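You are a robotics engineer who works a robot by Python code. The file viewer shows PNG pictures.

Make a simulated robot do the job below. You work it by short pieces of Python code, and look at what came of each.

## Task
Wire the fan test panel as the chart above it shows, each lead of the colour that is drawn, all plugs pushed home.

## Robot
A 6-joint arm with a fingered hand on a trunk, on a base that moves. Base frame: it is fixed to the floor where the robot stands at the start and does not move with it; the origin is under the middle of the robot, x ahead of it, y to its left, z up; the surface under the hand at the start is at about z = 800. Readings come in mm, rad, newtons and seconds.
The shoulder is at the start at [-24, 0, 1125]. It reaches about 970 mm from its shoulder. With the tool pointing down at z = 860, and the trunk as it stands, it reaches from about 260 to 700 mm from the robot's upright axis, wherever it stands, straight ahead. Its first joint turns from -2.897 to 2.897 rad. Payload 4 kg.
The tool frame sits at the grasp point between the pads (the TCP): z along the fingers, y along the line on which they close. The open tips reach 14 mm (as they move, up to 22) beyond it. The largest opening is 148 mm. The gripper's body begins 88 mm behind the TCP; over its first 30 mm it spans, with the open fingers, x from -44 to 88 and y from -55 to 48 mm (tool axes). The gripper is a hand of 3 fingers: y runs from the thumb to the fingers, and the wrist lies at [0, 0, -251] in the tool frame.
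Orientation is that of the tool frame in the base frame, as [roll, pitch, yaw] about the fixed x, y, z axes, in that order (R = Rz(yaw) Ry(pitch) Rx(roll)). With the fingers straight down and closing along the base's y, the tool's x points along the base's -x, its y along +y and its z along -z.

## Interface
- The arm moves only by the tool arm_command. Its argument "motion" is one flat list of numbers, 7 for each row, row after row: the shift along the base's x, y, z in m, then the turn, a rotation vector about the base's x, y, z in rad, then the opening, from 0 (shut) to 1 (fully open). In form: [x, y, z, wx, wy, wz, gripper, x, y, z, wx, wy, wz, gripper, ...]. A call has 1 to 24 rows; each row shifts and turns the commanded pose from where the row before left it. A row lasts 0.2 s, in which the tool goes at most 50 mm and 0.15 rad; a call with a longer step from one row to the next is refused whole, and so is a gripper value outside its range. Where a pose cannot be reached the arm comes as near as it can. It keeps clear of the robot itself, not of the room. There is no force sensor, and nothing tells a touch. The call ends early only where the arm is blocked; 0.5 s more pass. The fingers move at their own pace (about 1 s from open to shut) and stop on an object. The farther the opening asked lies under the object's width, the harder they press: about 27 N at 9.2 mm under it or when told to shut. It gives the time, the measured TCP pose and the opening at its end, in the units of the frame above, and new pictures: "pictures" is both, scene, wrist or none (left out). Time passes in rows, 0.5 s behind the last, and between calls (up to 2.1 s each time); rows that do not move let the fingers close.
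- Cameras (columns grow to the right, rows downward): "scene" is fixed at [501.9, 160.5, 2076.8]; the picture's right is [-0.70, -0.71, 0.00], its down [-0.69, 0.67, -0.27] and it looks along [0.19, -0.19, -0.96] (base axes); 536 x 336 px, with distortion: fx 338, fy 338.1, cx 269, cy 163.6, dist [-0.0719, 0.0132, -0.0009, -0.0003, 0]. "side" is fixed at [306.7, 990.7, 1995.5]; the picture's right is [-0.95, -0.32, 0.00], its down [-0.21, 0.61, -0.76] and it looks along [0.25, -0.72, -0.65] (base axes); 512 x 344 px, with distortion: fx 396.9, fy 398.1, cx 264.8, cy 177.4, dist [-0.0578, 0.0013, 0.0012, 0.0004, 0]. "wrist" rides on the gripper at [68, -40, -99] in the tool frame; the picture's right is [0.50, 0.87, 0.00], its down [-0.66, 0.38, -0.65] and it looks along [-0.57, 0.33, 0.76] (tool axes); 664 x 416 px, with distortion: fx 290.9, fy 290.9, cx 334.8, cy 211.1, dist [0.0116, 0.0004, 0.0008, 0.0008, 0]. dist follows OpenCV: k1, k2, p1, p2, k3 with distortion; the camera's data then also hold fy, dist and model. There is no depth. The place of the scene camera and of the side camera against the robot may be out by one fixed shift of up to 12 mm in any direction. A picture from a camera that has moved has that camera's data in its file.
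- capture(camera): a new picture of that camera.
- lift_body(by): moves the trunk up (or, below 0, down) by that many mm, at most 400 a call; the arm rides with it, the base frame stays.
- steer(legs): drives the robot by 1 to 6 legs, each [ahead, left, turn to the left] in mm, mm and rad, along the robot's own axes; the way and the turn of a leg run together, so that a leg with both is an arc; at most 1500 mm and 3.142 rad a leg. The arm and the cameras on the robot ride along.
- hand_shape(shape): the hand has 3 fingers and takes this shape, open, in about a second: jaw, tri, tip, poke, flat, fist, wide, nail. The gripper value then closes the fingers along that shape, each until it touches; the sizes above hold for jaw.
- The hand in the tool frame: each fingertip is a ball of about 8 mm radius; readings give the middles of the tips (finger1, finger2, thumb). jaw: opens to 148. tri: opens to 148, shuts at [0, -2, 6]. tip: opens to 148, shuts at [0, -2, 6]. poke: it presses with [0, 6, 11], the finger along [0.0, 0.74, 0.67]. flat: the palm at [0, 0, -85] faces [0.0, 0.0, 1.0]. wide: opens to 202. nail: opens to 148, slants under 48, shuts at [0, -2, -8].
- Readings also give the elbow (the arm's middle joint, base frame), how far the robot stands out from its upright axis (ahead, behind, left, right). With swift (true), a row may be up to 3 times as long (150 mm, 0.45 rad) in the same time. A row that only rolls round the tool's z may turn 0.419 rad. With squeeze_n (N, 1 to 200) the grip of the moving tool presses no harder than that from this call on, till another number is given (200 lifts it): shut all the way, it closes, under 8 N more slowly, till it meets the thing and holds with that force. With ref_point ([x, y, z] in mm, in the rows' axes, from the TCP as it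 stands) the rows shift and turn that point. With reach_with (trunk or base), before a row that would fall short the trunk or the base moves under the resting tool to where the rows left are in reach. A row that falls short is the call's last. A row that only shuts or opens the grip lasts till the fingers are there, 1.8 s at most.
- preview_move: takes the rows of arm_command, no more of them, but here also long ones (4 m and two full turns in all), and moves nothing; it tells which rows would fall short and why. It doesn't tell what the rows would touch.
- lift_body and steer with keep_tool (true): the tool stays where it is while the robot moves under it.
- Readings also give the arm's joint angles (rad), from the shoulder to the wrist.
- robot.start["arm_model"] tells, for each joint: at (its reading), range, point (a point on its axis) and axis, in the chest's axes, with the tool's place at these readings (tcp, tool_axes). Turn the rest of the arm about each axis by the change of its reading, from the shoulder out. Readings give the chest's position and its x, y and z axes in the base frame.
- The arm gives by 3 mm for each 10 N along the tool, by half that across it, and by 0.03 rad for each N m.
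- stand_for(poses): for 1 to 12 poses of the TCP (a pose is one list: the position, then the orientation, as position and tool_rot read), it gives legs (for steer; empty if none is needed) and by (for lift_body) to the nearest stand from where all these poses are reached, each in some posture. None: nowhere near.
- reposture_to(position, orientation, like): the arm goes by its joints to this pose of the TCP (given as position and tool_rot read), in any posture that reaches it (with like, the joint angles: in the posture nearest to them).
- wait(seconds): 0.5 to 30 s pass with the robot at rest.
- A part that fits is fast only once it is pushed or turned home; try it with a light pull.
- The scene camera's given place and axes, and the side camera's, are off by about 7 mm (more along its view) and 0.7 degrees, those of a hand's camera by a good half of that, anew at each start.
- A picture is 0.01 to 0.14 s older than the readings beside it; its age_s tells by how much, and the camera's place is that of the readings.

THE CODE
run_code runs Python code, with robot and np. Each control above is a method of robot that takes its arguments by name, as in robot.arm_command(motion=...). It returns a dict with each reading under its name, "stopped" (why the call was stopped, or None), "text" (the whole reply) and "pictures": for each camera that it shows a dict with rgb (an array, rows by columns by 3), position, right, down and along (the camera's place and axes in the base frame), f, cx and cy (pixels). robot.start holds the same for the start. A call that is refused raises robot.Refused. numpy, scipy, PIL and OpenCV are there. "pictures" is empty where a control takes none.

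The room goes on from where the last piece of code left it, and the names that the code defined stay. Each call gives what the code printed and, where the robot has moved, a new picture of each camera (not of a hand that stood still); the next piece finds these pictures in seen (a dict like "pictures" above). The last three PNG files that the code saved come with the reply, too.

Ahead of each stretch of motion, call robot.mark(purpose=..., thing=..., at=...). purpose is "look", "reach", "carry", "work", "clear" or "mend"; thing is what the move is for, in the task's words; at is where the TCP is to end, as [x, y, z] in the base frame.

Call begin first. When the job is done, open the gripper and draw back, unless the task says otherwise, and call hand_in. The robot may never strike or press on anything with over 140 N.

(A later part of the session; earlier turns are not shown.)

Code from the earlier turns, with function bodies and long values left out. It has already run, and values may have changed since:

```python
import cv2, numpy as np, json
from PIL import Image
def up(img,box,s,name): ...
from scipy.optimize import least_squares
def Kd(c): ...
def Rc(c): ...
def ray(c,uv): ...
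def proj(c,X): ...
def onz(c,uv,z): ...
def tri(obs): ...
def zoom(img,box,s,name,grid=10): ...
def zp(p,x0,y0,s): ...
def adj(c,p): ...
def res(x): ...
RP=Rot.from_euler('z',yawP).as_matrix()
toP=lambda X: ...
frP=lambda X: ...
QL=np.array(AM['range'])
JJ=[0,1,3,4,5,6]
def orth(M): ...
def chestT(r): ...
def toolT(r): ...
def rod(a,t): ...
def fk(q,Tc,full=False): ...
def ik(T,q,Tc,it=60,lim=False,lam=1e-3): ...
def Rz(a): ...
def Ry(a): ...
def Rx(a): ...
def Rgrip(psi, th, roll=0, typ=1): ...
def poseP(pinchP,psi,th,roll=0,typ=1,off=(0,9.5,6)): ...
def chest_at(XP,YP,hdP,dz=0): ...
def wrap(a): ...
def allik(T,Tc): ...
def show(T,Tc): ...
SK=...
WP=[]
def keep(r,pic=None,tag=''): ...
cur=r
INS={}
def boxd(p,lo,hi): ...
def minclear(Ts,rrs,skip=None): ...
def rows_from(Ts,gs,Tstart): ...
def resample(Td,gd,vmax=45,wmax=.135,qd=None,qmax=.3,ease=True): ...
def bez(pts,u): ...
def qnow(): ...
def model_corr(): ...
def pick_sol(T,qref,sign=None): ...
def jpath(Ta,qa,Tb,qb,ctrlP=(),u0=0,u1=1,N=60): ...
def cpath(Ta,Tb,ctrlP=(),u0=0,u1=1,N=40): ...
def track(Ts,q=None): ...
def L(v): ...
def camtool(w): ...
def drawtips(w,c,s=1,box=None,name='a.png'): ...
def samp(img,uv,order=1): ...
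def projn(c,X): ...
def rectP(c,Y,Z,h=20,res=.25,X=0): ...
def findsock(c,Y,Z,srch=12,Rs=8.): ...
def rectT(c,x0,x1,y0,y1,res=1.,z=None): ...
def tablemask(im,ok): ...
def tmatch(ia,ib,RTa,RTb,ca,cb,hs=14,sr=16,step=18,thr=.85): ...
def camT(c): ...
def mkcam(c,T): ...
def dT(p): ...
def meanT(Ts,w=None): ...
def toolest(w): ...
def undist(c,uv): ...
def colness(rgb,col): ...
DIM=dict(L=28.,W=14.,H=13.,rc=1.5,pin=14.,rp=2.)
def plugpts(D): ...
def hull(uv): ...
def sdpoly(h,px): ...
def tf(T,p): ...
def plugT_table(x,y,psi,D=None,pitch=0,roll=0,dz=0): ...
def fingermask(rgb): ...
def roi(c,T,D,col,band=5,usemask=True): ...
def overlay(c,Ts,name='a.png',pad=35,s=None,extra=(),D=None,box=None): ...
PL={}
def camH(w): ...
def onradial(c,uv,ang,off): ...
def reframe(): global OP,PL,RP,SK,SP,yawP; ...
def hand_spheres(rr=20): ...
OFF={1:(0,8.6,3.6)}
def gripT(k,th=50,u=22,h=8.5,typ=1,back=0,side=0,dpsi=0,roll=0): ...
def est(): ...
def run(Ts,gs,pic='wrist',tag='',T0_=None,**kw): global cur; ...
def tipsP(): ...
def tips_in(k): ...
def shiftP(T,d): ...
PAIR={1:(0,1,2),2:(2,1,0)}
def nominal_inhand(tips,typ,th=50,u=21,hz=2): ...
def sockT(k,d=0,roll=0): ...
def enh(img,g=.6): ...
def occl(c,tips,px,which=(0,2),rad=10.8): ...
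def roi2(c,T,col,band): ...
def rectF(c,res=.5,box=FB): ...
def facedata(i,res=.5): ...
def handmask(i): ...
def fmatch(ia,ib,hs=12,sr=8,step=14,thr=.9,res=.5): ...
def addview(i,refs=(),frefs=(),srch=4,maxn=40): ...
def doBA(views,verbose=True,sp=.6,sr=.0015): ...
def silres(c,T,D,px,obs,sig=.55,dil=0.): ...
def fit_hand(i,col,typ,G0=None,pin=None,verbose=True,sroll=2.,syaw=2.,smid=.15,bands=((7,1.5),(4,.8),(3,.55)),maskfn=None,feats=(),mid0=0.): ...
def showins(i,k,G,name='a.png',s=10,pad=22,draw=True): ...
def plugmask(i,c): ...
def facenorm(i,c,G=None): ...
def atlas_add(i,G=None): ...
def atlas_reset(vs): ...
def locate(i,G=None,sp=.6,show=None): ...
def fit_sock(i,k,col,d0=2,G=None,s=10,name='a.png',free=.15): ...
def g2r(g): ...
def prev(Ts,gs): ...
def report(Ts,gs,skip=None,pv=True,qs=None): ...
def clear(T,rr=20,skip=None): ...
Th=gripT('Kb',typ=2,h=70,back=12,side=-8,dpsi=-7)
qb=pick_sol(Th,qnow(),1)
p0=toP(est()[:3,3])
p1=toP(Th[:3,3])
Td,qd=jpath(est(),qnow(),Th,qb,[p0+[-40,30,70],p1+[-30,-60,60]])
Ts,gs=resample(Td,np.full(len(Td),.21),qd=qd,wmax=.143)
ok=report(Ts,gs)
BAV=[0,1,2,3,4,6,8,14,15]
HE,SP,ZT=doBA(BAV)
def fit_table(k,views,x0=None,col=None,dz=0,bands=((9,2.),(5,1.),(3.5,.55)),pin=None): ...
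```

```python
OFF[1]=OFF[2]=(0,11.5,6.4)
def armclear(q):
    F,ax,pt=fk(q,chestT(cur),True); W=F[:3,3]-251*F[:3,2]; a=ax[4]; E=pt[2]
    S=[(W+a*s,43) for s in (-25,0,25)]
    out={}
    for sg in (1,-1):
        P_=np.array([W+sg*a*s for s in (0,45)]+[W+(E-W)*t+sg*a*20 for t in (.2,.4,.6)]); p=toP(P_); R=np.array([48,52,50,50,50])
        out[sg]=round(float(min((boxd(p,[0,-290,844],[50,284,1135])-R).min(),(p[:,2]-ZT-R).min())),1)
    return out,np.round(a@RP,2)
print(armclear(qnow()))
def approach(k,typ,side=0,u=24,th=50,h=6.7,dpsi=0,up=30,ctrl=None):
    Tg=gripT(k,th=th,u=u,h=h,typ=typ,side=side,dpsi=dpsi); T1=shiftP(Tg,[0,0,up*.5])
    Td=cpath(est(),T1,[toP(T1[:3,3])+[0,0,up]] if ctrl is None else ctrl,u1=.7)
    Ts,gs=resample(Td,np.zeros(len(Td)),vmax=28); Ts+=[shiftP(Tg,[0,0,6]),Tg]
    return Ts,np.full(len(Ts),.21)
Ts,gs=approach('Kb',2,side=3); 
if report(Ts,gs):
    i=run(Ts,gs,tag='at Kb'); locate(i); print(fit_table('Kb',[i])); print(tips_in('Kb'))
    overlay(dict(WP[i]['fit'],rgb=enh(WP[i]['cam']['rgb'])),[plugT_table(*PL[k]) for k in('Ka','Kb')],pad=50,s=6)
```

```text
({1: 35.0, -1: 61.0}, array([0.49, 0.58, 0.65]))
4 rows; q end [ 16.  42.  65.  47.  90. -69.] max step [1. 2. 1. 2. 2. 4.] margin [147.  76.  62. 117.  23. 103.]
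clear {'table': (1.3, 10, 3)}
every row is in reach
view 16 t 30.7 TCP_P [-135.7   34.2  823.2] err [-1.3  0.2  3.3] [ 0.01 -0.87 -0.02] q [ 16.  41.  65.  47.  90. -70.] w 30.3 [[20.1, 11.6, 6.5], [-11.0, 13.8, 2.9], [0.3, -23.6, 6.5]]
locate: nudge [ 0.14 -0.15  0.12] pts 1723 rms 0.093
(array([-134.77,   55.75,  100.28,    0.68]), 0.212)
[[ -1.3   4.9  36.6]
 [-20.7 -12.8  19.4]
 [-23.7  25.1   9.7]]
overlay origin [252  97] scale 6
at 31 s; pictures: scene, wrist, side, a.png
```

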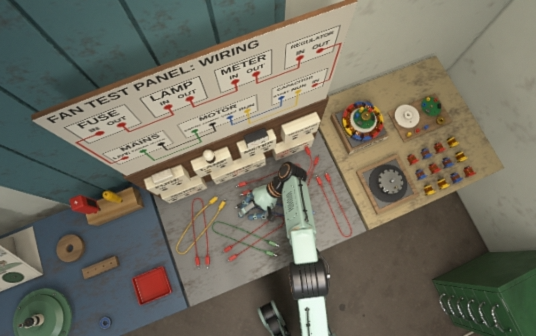

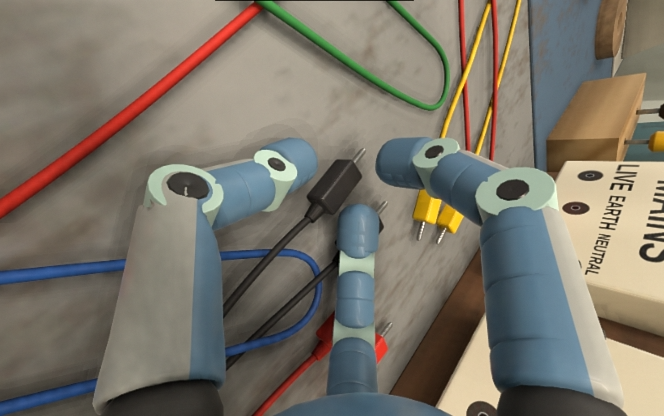

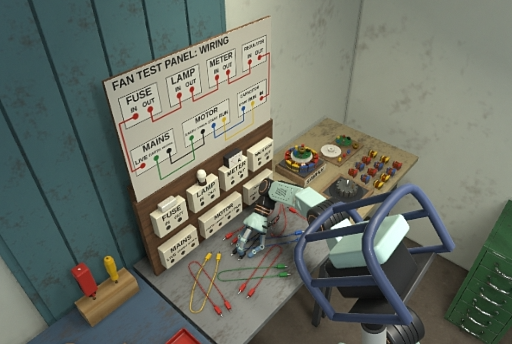

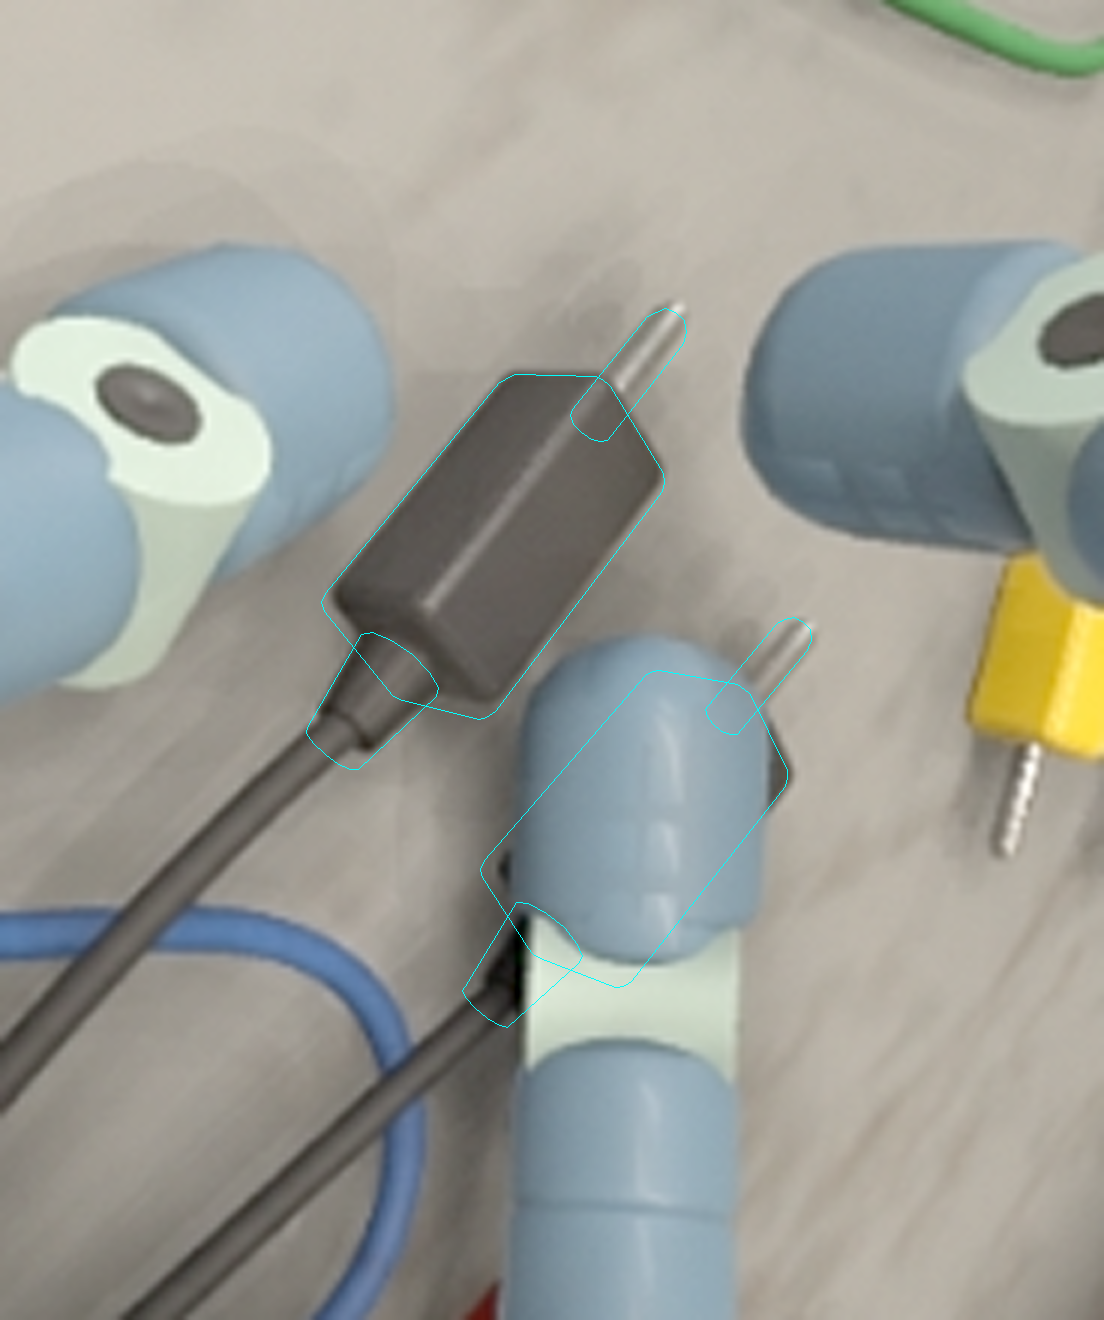

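```python
CMD=Ts[-1]
def runc(Ts,gs,**kw):
    global CMD
    i=run(Ts,gs,T0_=CMD,**kw); CMD=Ts[-1]; return i
PL['Kb']=np.array([-135.2,56.3,100.3])
Ts=[gripT('Kb',typ=2,u=u,h=h,side=3.3) for u,h in ((27,19),(38,17),(38,11.3),(31,10.3),(24,8.5))]
robot.mark(purpose='mend',thing='black lead',at=L(Ts[-1][:3,3]))
i=runc(Ts,[.21]*5,tag='at Kb2'); locate(i); print(fit_table('Kb',[i])); print(tips_in('Kb'))
overlay(dict(WP[i]['fit'],rgb=enh(WP[i]['cam']['rgb'])),[plugT_table(*PL[k]) for k in('Ka','Kb')],pad=50,s=6);
```

```text
view 17 t 32.6 TCP_P [-135.5   35.5  822.7] err [-0.9  1.   0.9] [-0.05 -0.39  0.07] q [ 16.  41.  65.  47.  90. -69.] w 30.9 [[20.1, 11.6, 6.5], [-20.2, 12.0, 6.1], [-0.2, -22.9, 6.0]]
locate: nudge [ 0.23 -0.17  0.06] pts 1654 rms 0.093
(array([-135.55,   61.28,  100.8 ,    0.61]), 0.194)
[[ -5.6   4.5  36. ]
 [-28.4 -16.    9.8]
 [-28.3  24.2   9.5]]
overlay origin [259  91] scale 6
at 33 s; pictures: scene, wrist, side, a.png
```

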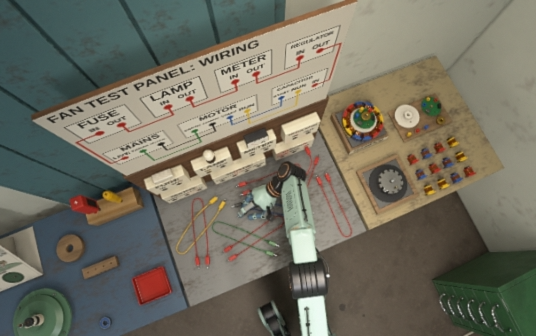

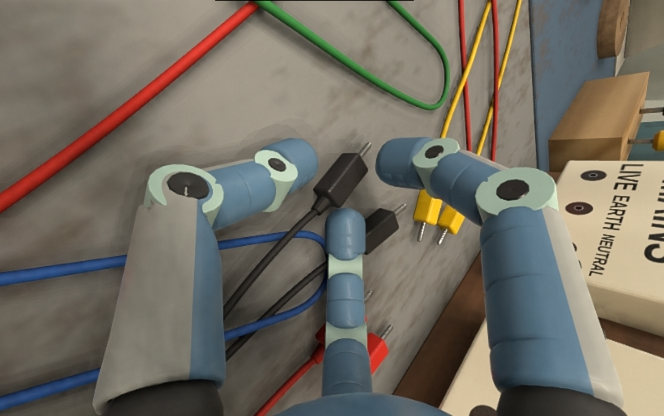

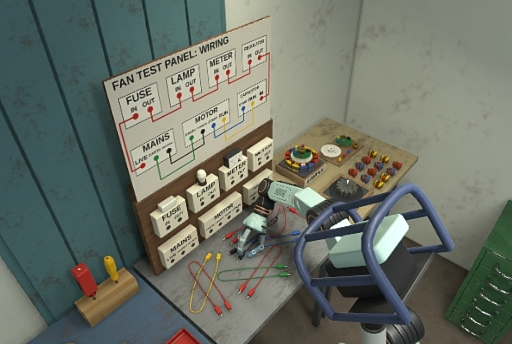

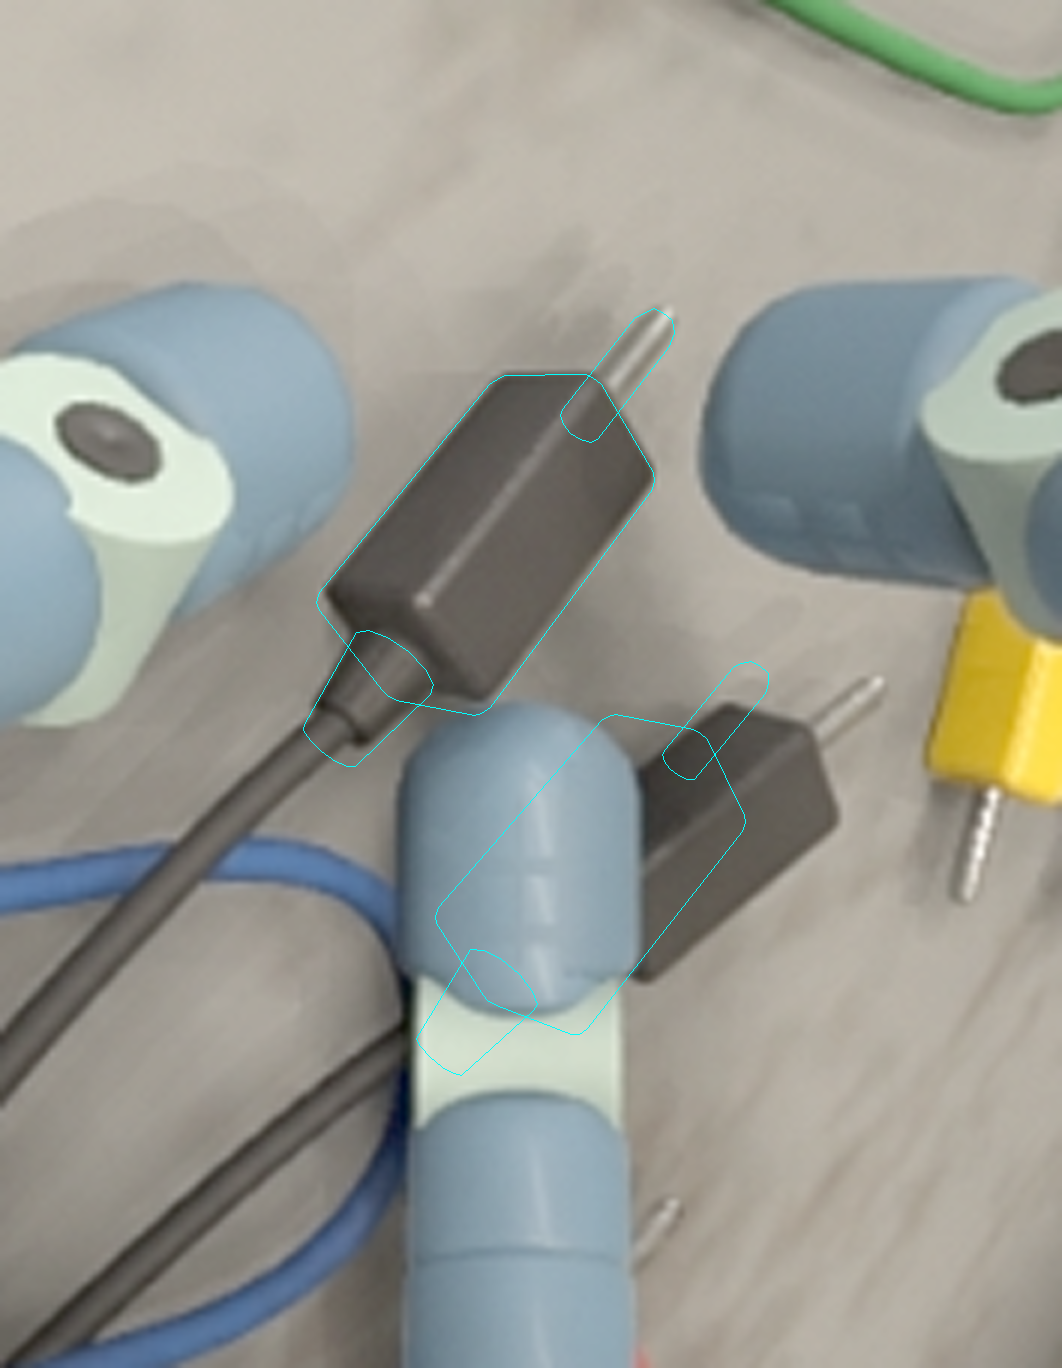

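```python
f_=Rz(100.5)@[1,0,0]; l_=Rz(100.5)@[0,1,0]
T1=shiftP(CMD,6.0*f_-1.0*l_+[0,0,-1]); T2=shiftP(T1,-2.5*l_+[0,0,-3.5])
i=runc([T1,T2,T2,T2],[.21,.07,.07,.07],tag='grip Kb'); locate(i); print(tips_in('Kb'))
zoom(enh(WP[i]['cam']['rgb']),(280,110,410,250),8,'a.png')
```

```text
view 18 t 34.0 TCP_P [-132.2   42.7  817.6] err [0.1 1.6 0.4] [ 0.13 -0.4   0.12] q [ 15.  42.  65.  47.  90. -69.] w 13.0 [[5.4, 3.3, 2.0], [-10.5, 10.4, 4.3], [0.4, -11.0, 4.7]]
locate: nudge [ 0.14 -0.1   0.3 ] pts 2032 rms 0.096
[[-13.4  -0.1  21.2]
 [-18.3 -14.2  12. ]
 [-18.7   9.7  10.6]]
at 34 s; pictures: scene, wrist, side, a.png
```

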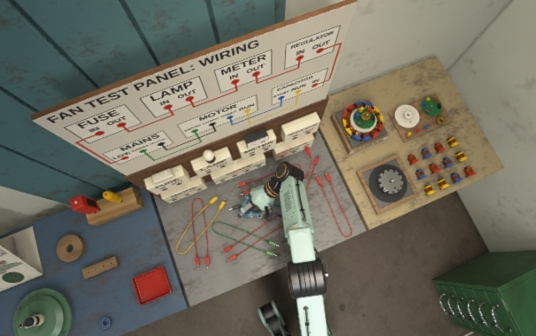

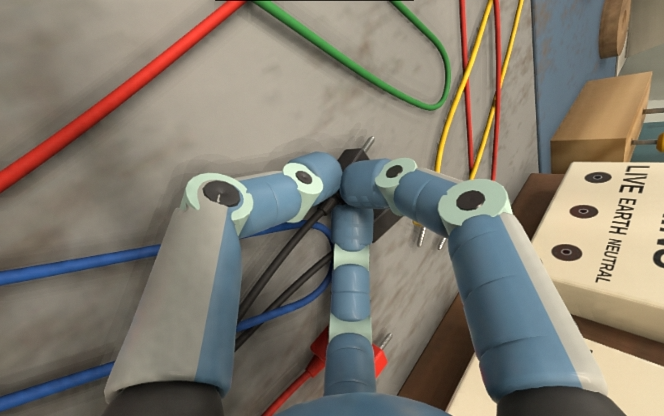

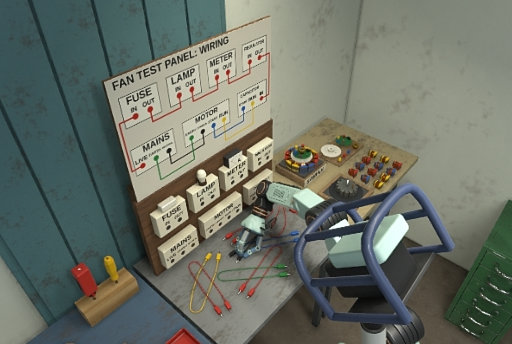

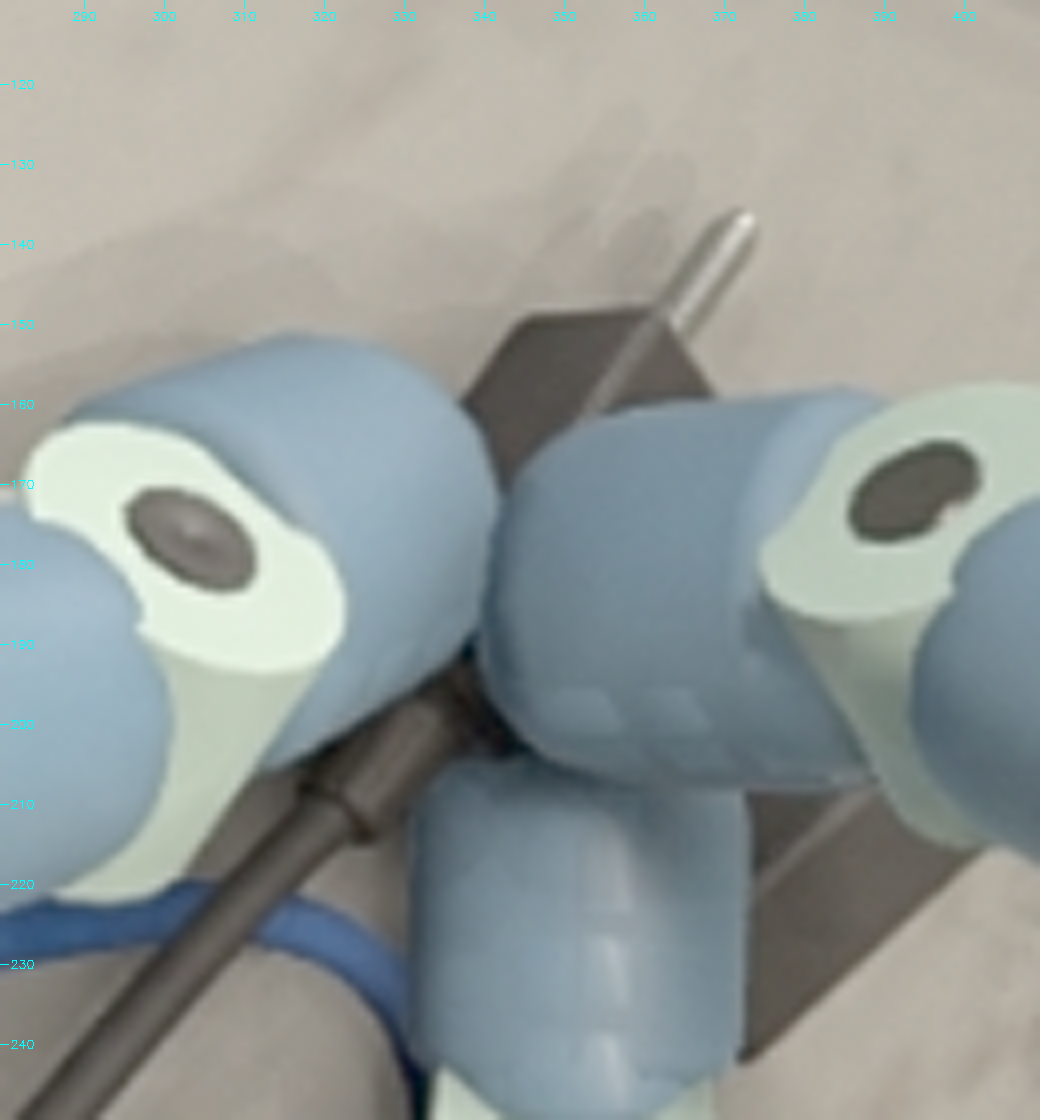

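```python
_old=colness
def colness(rgb,col):
    f=rgb.astype(float); R,G,B=f[...,0],f[...,1],f[...,2]
    if col=='K': return np.clip((105-f.max(-1))/50,0,1)*np.clip((14-(B-R))/8,0,1)
    return _old(rgb,col)
im=WP[18]['cam']['rgb']; print(im[155,348],im[155,362],im[145,345],im[200,333],im[180,350],im[215,330])
Gk=fit_hand(18,'K',2,pin=np.array([371.2,138.6]),feats=[([-36.6,0,0],np.array([321.5,211.]))],sroll=4,syaw=4)
overlay(dict(camH(WP[18]),rgb=enh(im)),[Gk],pad=25,s=9)
print(np.round(toP(tf(est()@Gk,[[0,0,0],[-28,0,0]])),1),ZT)
```

```text
[38 36 33] [53 48 44] [127 121 109] [46 43 38] [63 84 97] [29 30 30]
in hand: lean 54.0 roll 4.5 yaw -1.2 tips in plug [[-22.4, 1.3, 15.0], [-26.9, -11.9, 4.4], [-26.8, 12.1, 5.0]] pin tip in tool [12.61  9.46 40.28] dil -0.01 dpin 1.53 cost 79.4
overlay origin [291 111] scale 9
[[-134.7   69.5  805.1]
 [-129.1   42.1  807. ]] 800.306090693756
at 34 s; pictures: a.png
```

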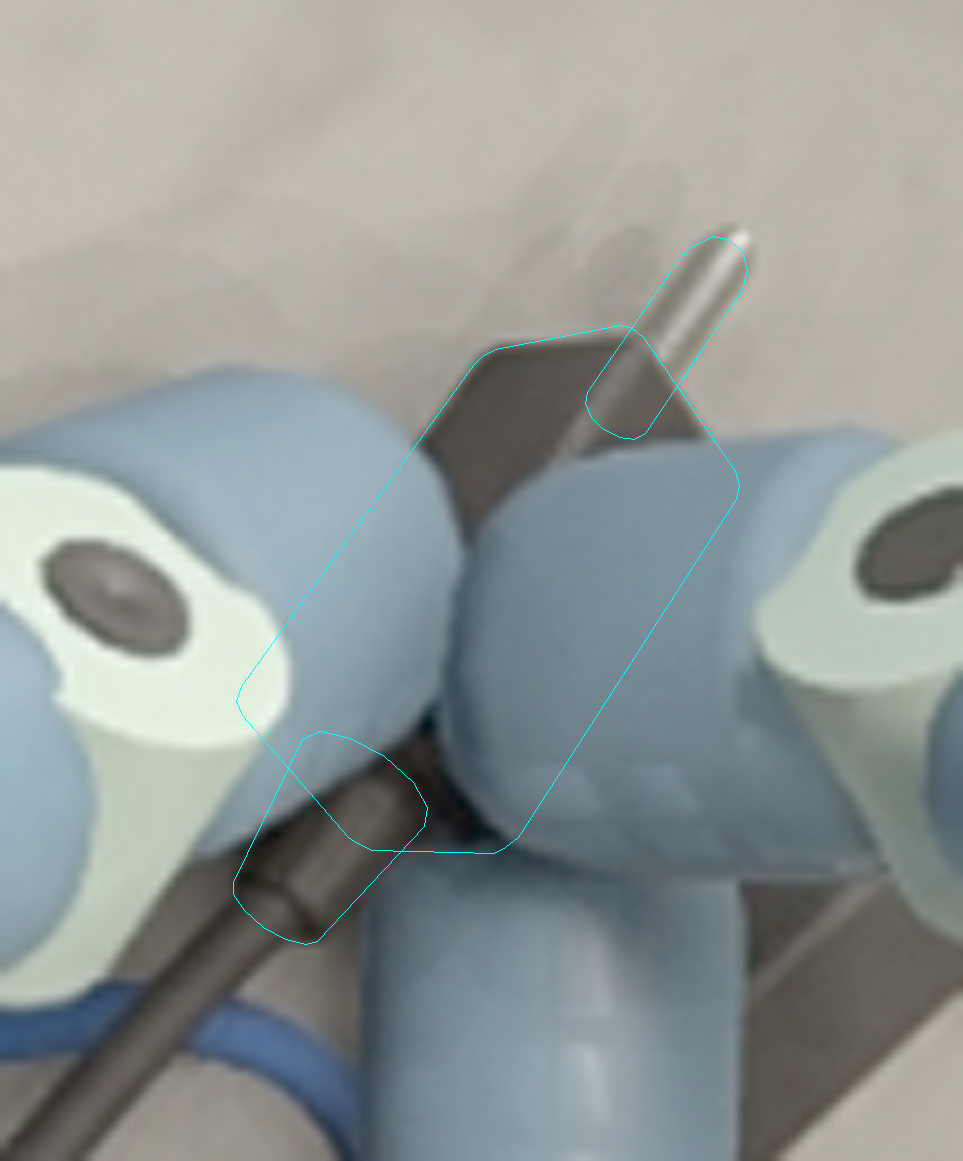

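```python
PL['Kb']=np.array([-134.7,69.,101.]); CMD=shiftP(CMD,[0,.8,0])
T1=shiftP(CMD,[0,0,5]); T2=gripT('Kb',typ=2,u=23,h=13,side=2)
i=runc([T1,shiftP(T2,-4*f_+[0,0,1]),T2],[.21]*3,tag='at Kb3'); locate(i); print(fit_table('Kb',[i])); print(tips_in('Kb'))
overlay(dict(WP[i]['fit'],rgb=enh(WP[i]['cam']['rgb'])),[plugT_table(*PL[k]) for k in('Kb',)],pad=70,s=6);
```

```text
view 19 t 35.1 TCP_P [-133.    48.4  826.1] err [-0.2 -0.1 -0.1] [ 0.14 -0.31 -0.05] q [ 15.  41.  64.  47.  90. -68.] w 32.3 [[20.2, 11.6, 6.0], [-19.8, 10.6, 6.1], [-0.3, -23.3, 6.1]]
locate: nudge [ 0.28 -0.23 -0.35] pts 2042 rms 0.079
(array([-136.37,   71.9 ,  100.73,    0.39]), 0.193)
[[ -4.4   1.   39.5]
 [-26.9 -18.3  12.6]
 [-27.   20.8  12.3]]
overlay origin [228  69] scale 6
at 35 s; pictures: scene, wrist, side, a.png
```

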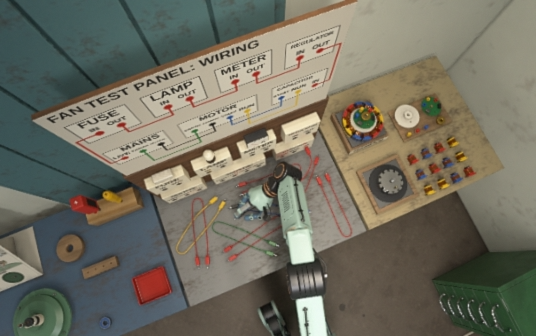

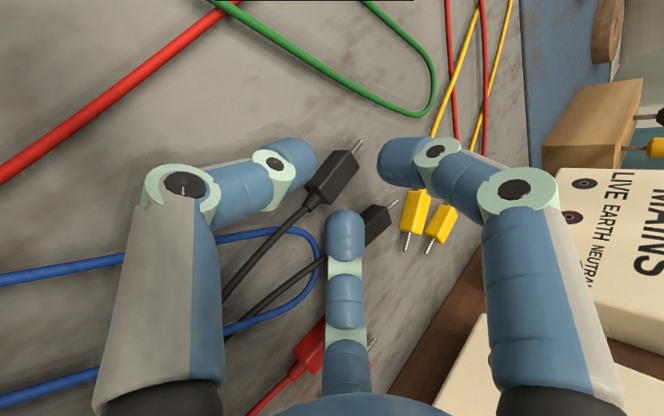

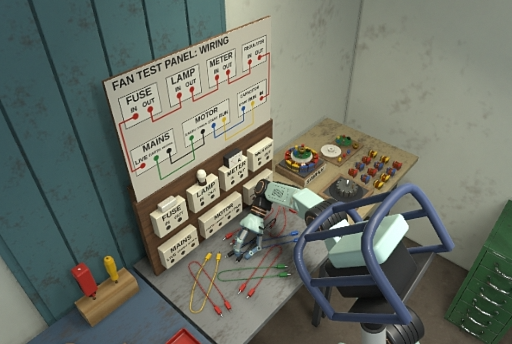

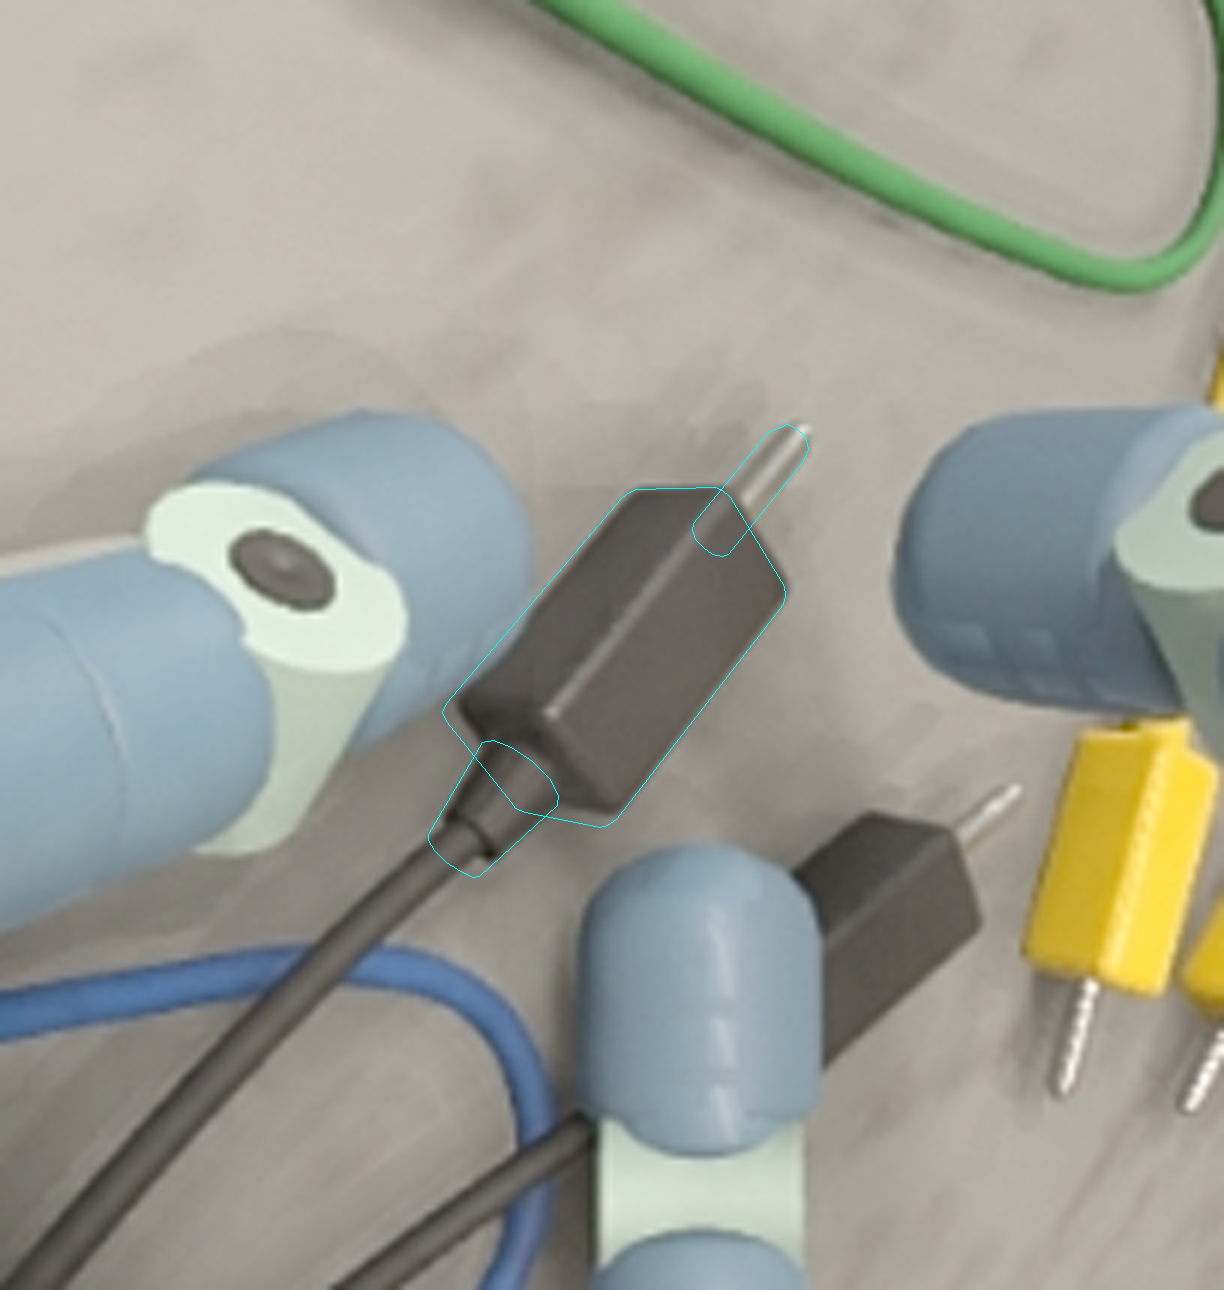

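```python
T1=shiftP(CMD,6.5*f_-.8*l_+[0,0,1]); T2=shiftP(T1,[0,0,-7.5])
i=runc([T1,T2],[.21]*2,tag='at Kb4'); locate(i); print(fit_table('Kb',[i])); print(tips_in('Kb'))
overlay(dict(WP[i]['fit'],rgb=enh(WP[i]['cam']['rgb'])),[plugT_table(*PL[k]) for k in('Kb',)],pad=50,s=7);
```

```text
view 20 t 36.0 TCP_P [-134.8   54.5  821.5] err [-1.7 -0.5  1.8] [ 0.23 -0.4  -0.15] q [ 14.  41.  65.  47.  89. -69.] w 31.1 [[20.2, 11.6, 6.0], [-19.6, 12.5, 5.7], [-0.1, -22.4, 4.8]]
locate: nudge [ 0.21 -0.14  0.29] pts 1906 rms 0.079
(array([-1.3699e+02,  8.1570e+01,  9.9480e+01, -9.0000e-02]), 0.165)
[[ -7.7   2.7  35.5]
 [-29.2 -18.6   9.7]
 [-31.2  21.3   9.6]]
overlay origin [259  88] scale 7
at 36 s; pictures: scene, wrist, side, a.png
```

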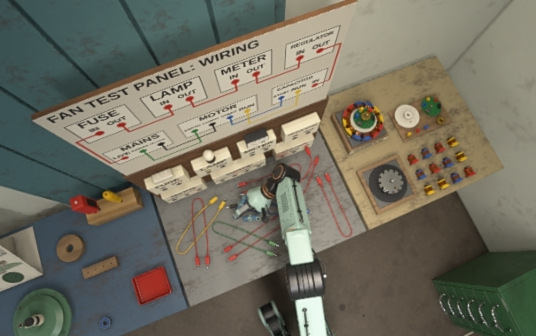

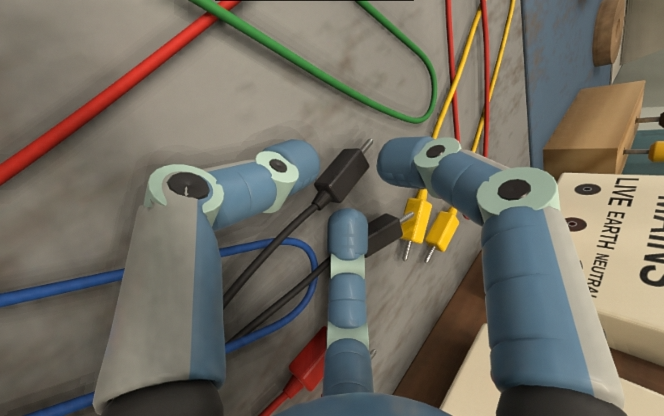

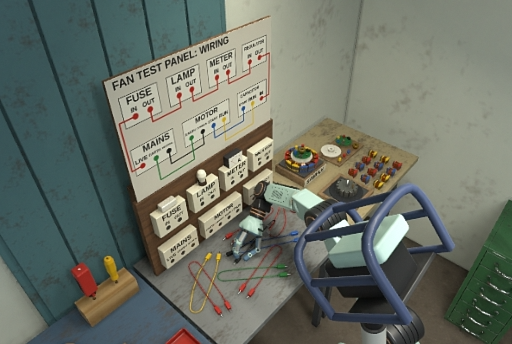

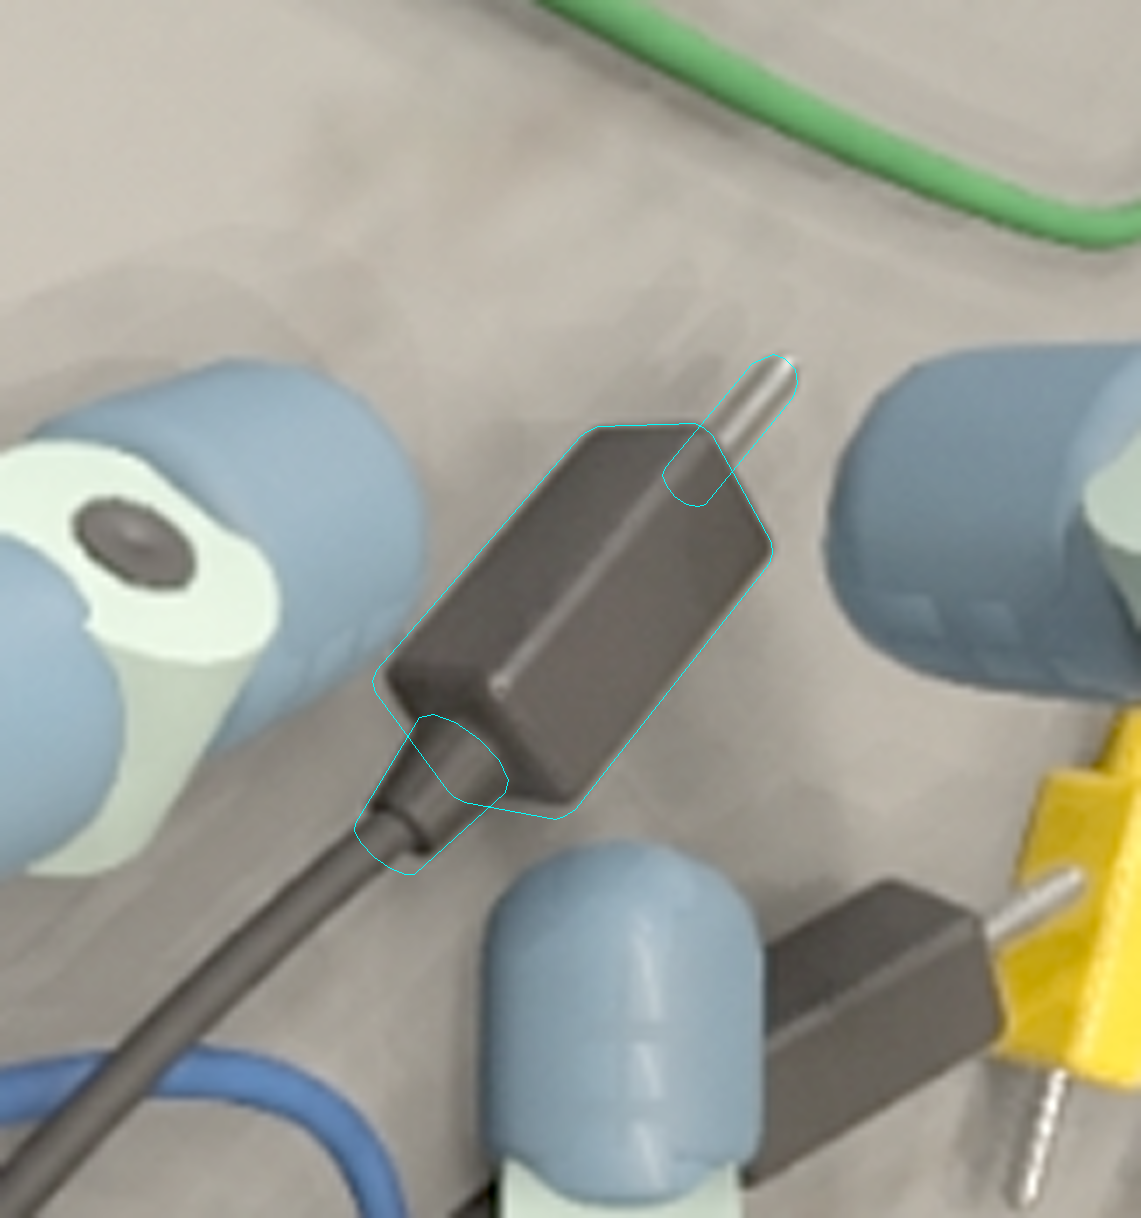

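```python
c=WP[20]['fit']; o=lambda p:zp(p,259,88,7)
print('Ka pin tip',[np.round(toP(onz(c,o((1075,880)),ZT+h)),1) for h in (6.4,12,18)])
print('Ka front top-left corner',[np.round(toP(onz(c,o((975,915)),ZT+h)),1) for h in (12.8,16)])
for uv in [(325,262),(300,283),(260,315),(235,337)]: print('Ka cord',np.round(toP(onz(c,uv,ZT+6)),1))
for uv in [(310,210),(270,248),(230,297)]: print('Kb cord',np.round(toP(onz(c,uv,ZT+7)),1))
for uv in [(290,241),(313,265),(300,305),(250,338)]: print('blue',np.round(toP(onz(c,uv,ZT+3)),1))
print(np.round(tipsP(),1),PL['Kb'])
print(fit_table('Yb',[20]),fit_table('Ya',[20]))
im,ok=rectT(WP[19]['fit'],-200,-10,-60,160,.2,ZT+6); im2,ok=rectT(c,-200,-10,-60,160,.2,ZT+6)
Image.fromarray(enh(im).astype(np.uint8)).save('a.png');Image.fromarray(enh(im2).astype(np.uint8)).save('b.png')
```

```text
Ka pin tip [array([-79. , 108.4, 806.7]), array([-84.9, 102. , 812.3]), array([-91.3,  95.2, 818.3])]
Ka front top-left corner [array([-92.2,  88.2, 813.1]), array([-95.4,  85. , 816.3])]
Ka cord [-103.3   37.1  806.3]
Ka cord [-105.5   20.6  806.3]
Ka cord [-109.1   -1.6  806.3]
Ka cord [-110.3  -14.   806.3]
Kb cord [-132.    43.   807.3]
Kb cord [-131.1   17.9  807.3]
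Kb cord [-126.6   -5.8  807.3]
blue [-124.5   28.4  803.3]
blue [-105.1   32.   803.3]
blue [-93.4  15.4 803.3]
blue [-101.8  -10.2  803.3]
[[-138.4   73.5  835.8]
 [-113.8   55.8  810. ]
 [-152.9   47.3  809.9]] [-136.99296492   81.56785497   99.48282825]
(array([-57.78, 108.46, -44.31,   4.4 ]), 0.271) (array([-50.58, 119.27, -81.89,   4.5 ]), 0.251)
at 36 s; pictures: a.png, b.png
```

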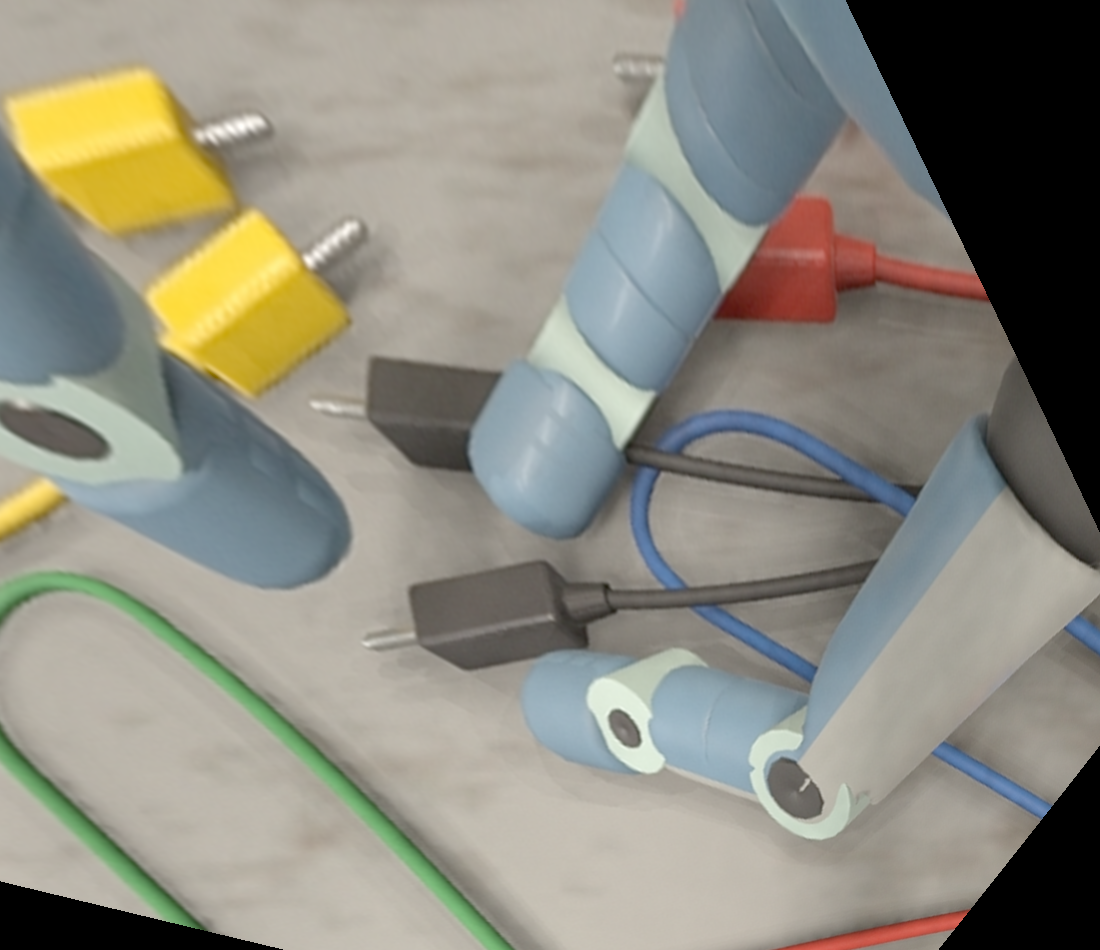

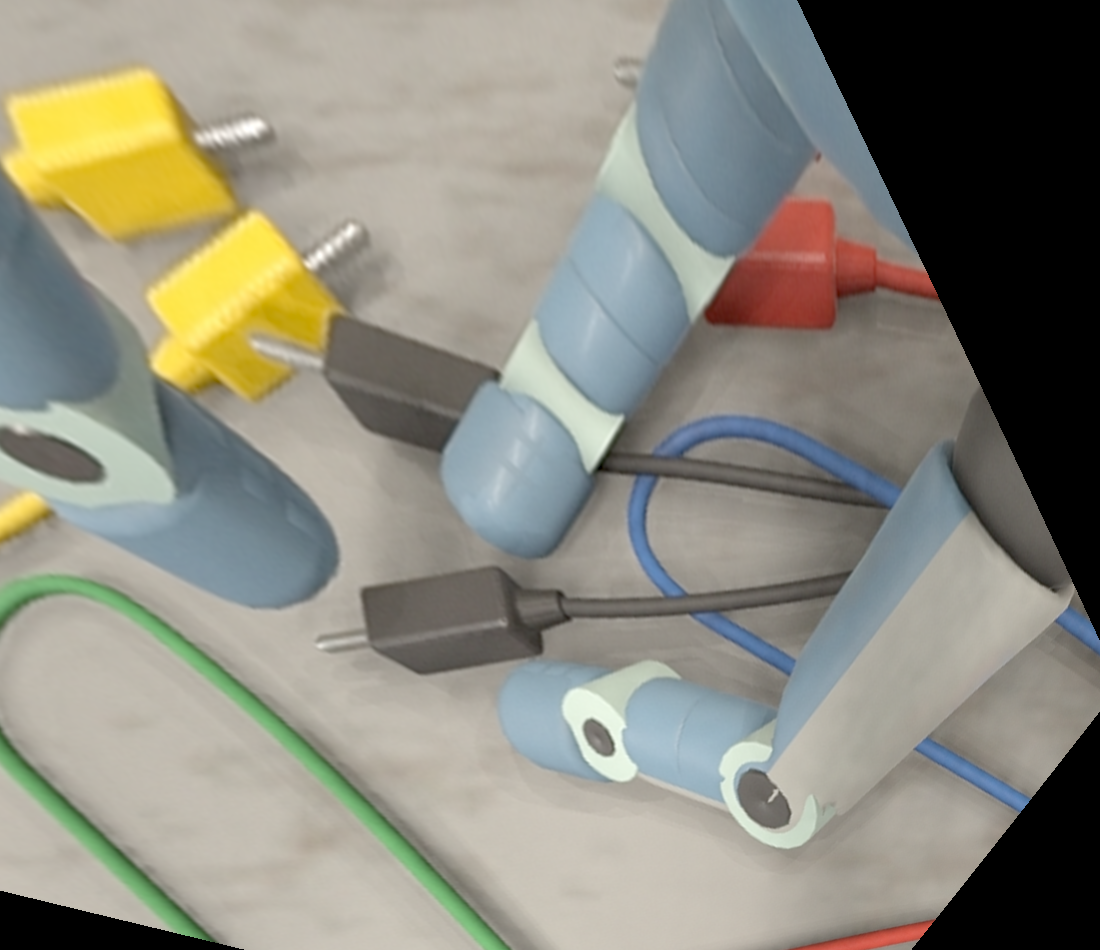

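```python
PL['Kb']=np.array([-137.1,82.2,99.5]); f_=Rz(99.5)@[1,0,0]; l_=Rz(99.5)@[0,1,0]
CMD=shiftP(CMD,[-.8,0,0])
T1=shiftP(CMD,-6*l_+[0,0,3]); T2=shiftP(T1,5*l_+[0,0,9]); T3=gripT('Kb',typ=2,u=21,h=16,side=3,th=46); T4=gripT('Kb',typ=2,u=21,h=9,side=3,th=46)
i=runc([T1,T2,T3,T4],[.21]*4,tag='at Kb5'); locate(i); print(fit_table('Kb',[i])); print(tips_in('Kb'))
overlay(dict(WP[i]['fit'],rgb=enh(WP[i]['cam']['rgb'])),[plugT_table(*PL[k]) for k in('Kb',)],pad=50,s=7);
```

```text
view 21 t 37.4 TCP_P [-137.3   64.8  822.4] err [-0.1  0.5  0.4] [-0.14 -0.17  0.07] q [ 13.  37.  70.  45.  84. -67.] w 30.2 [[20.2, 11.6, 6.0], [-20.6, 12.2, 6.4], [-0.2, -23.3, 6.5]]
locate: nudge [-0.2   0.15  0.09] pts 1752 rms 0.084
(array([-1.363e+02,  8.205e+01,  9.938e+01,  1.000e-02]), 0.161)
[[  3.9   4.1  34.7]
 [-20.2 -17.    9.4]
 [-20.3  24.    9.1]]
overlay origin [247 101] scale 7
at 37 s; pictures: scene, wrist, side, a.png
```

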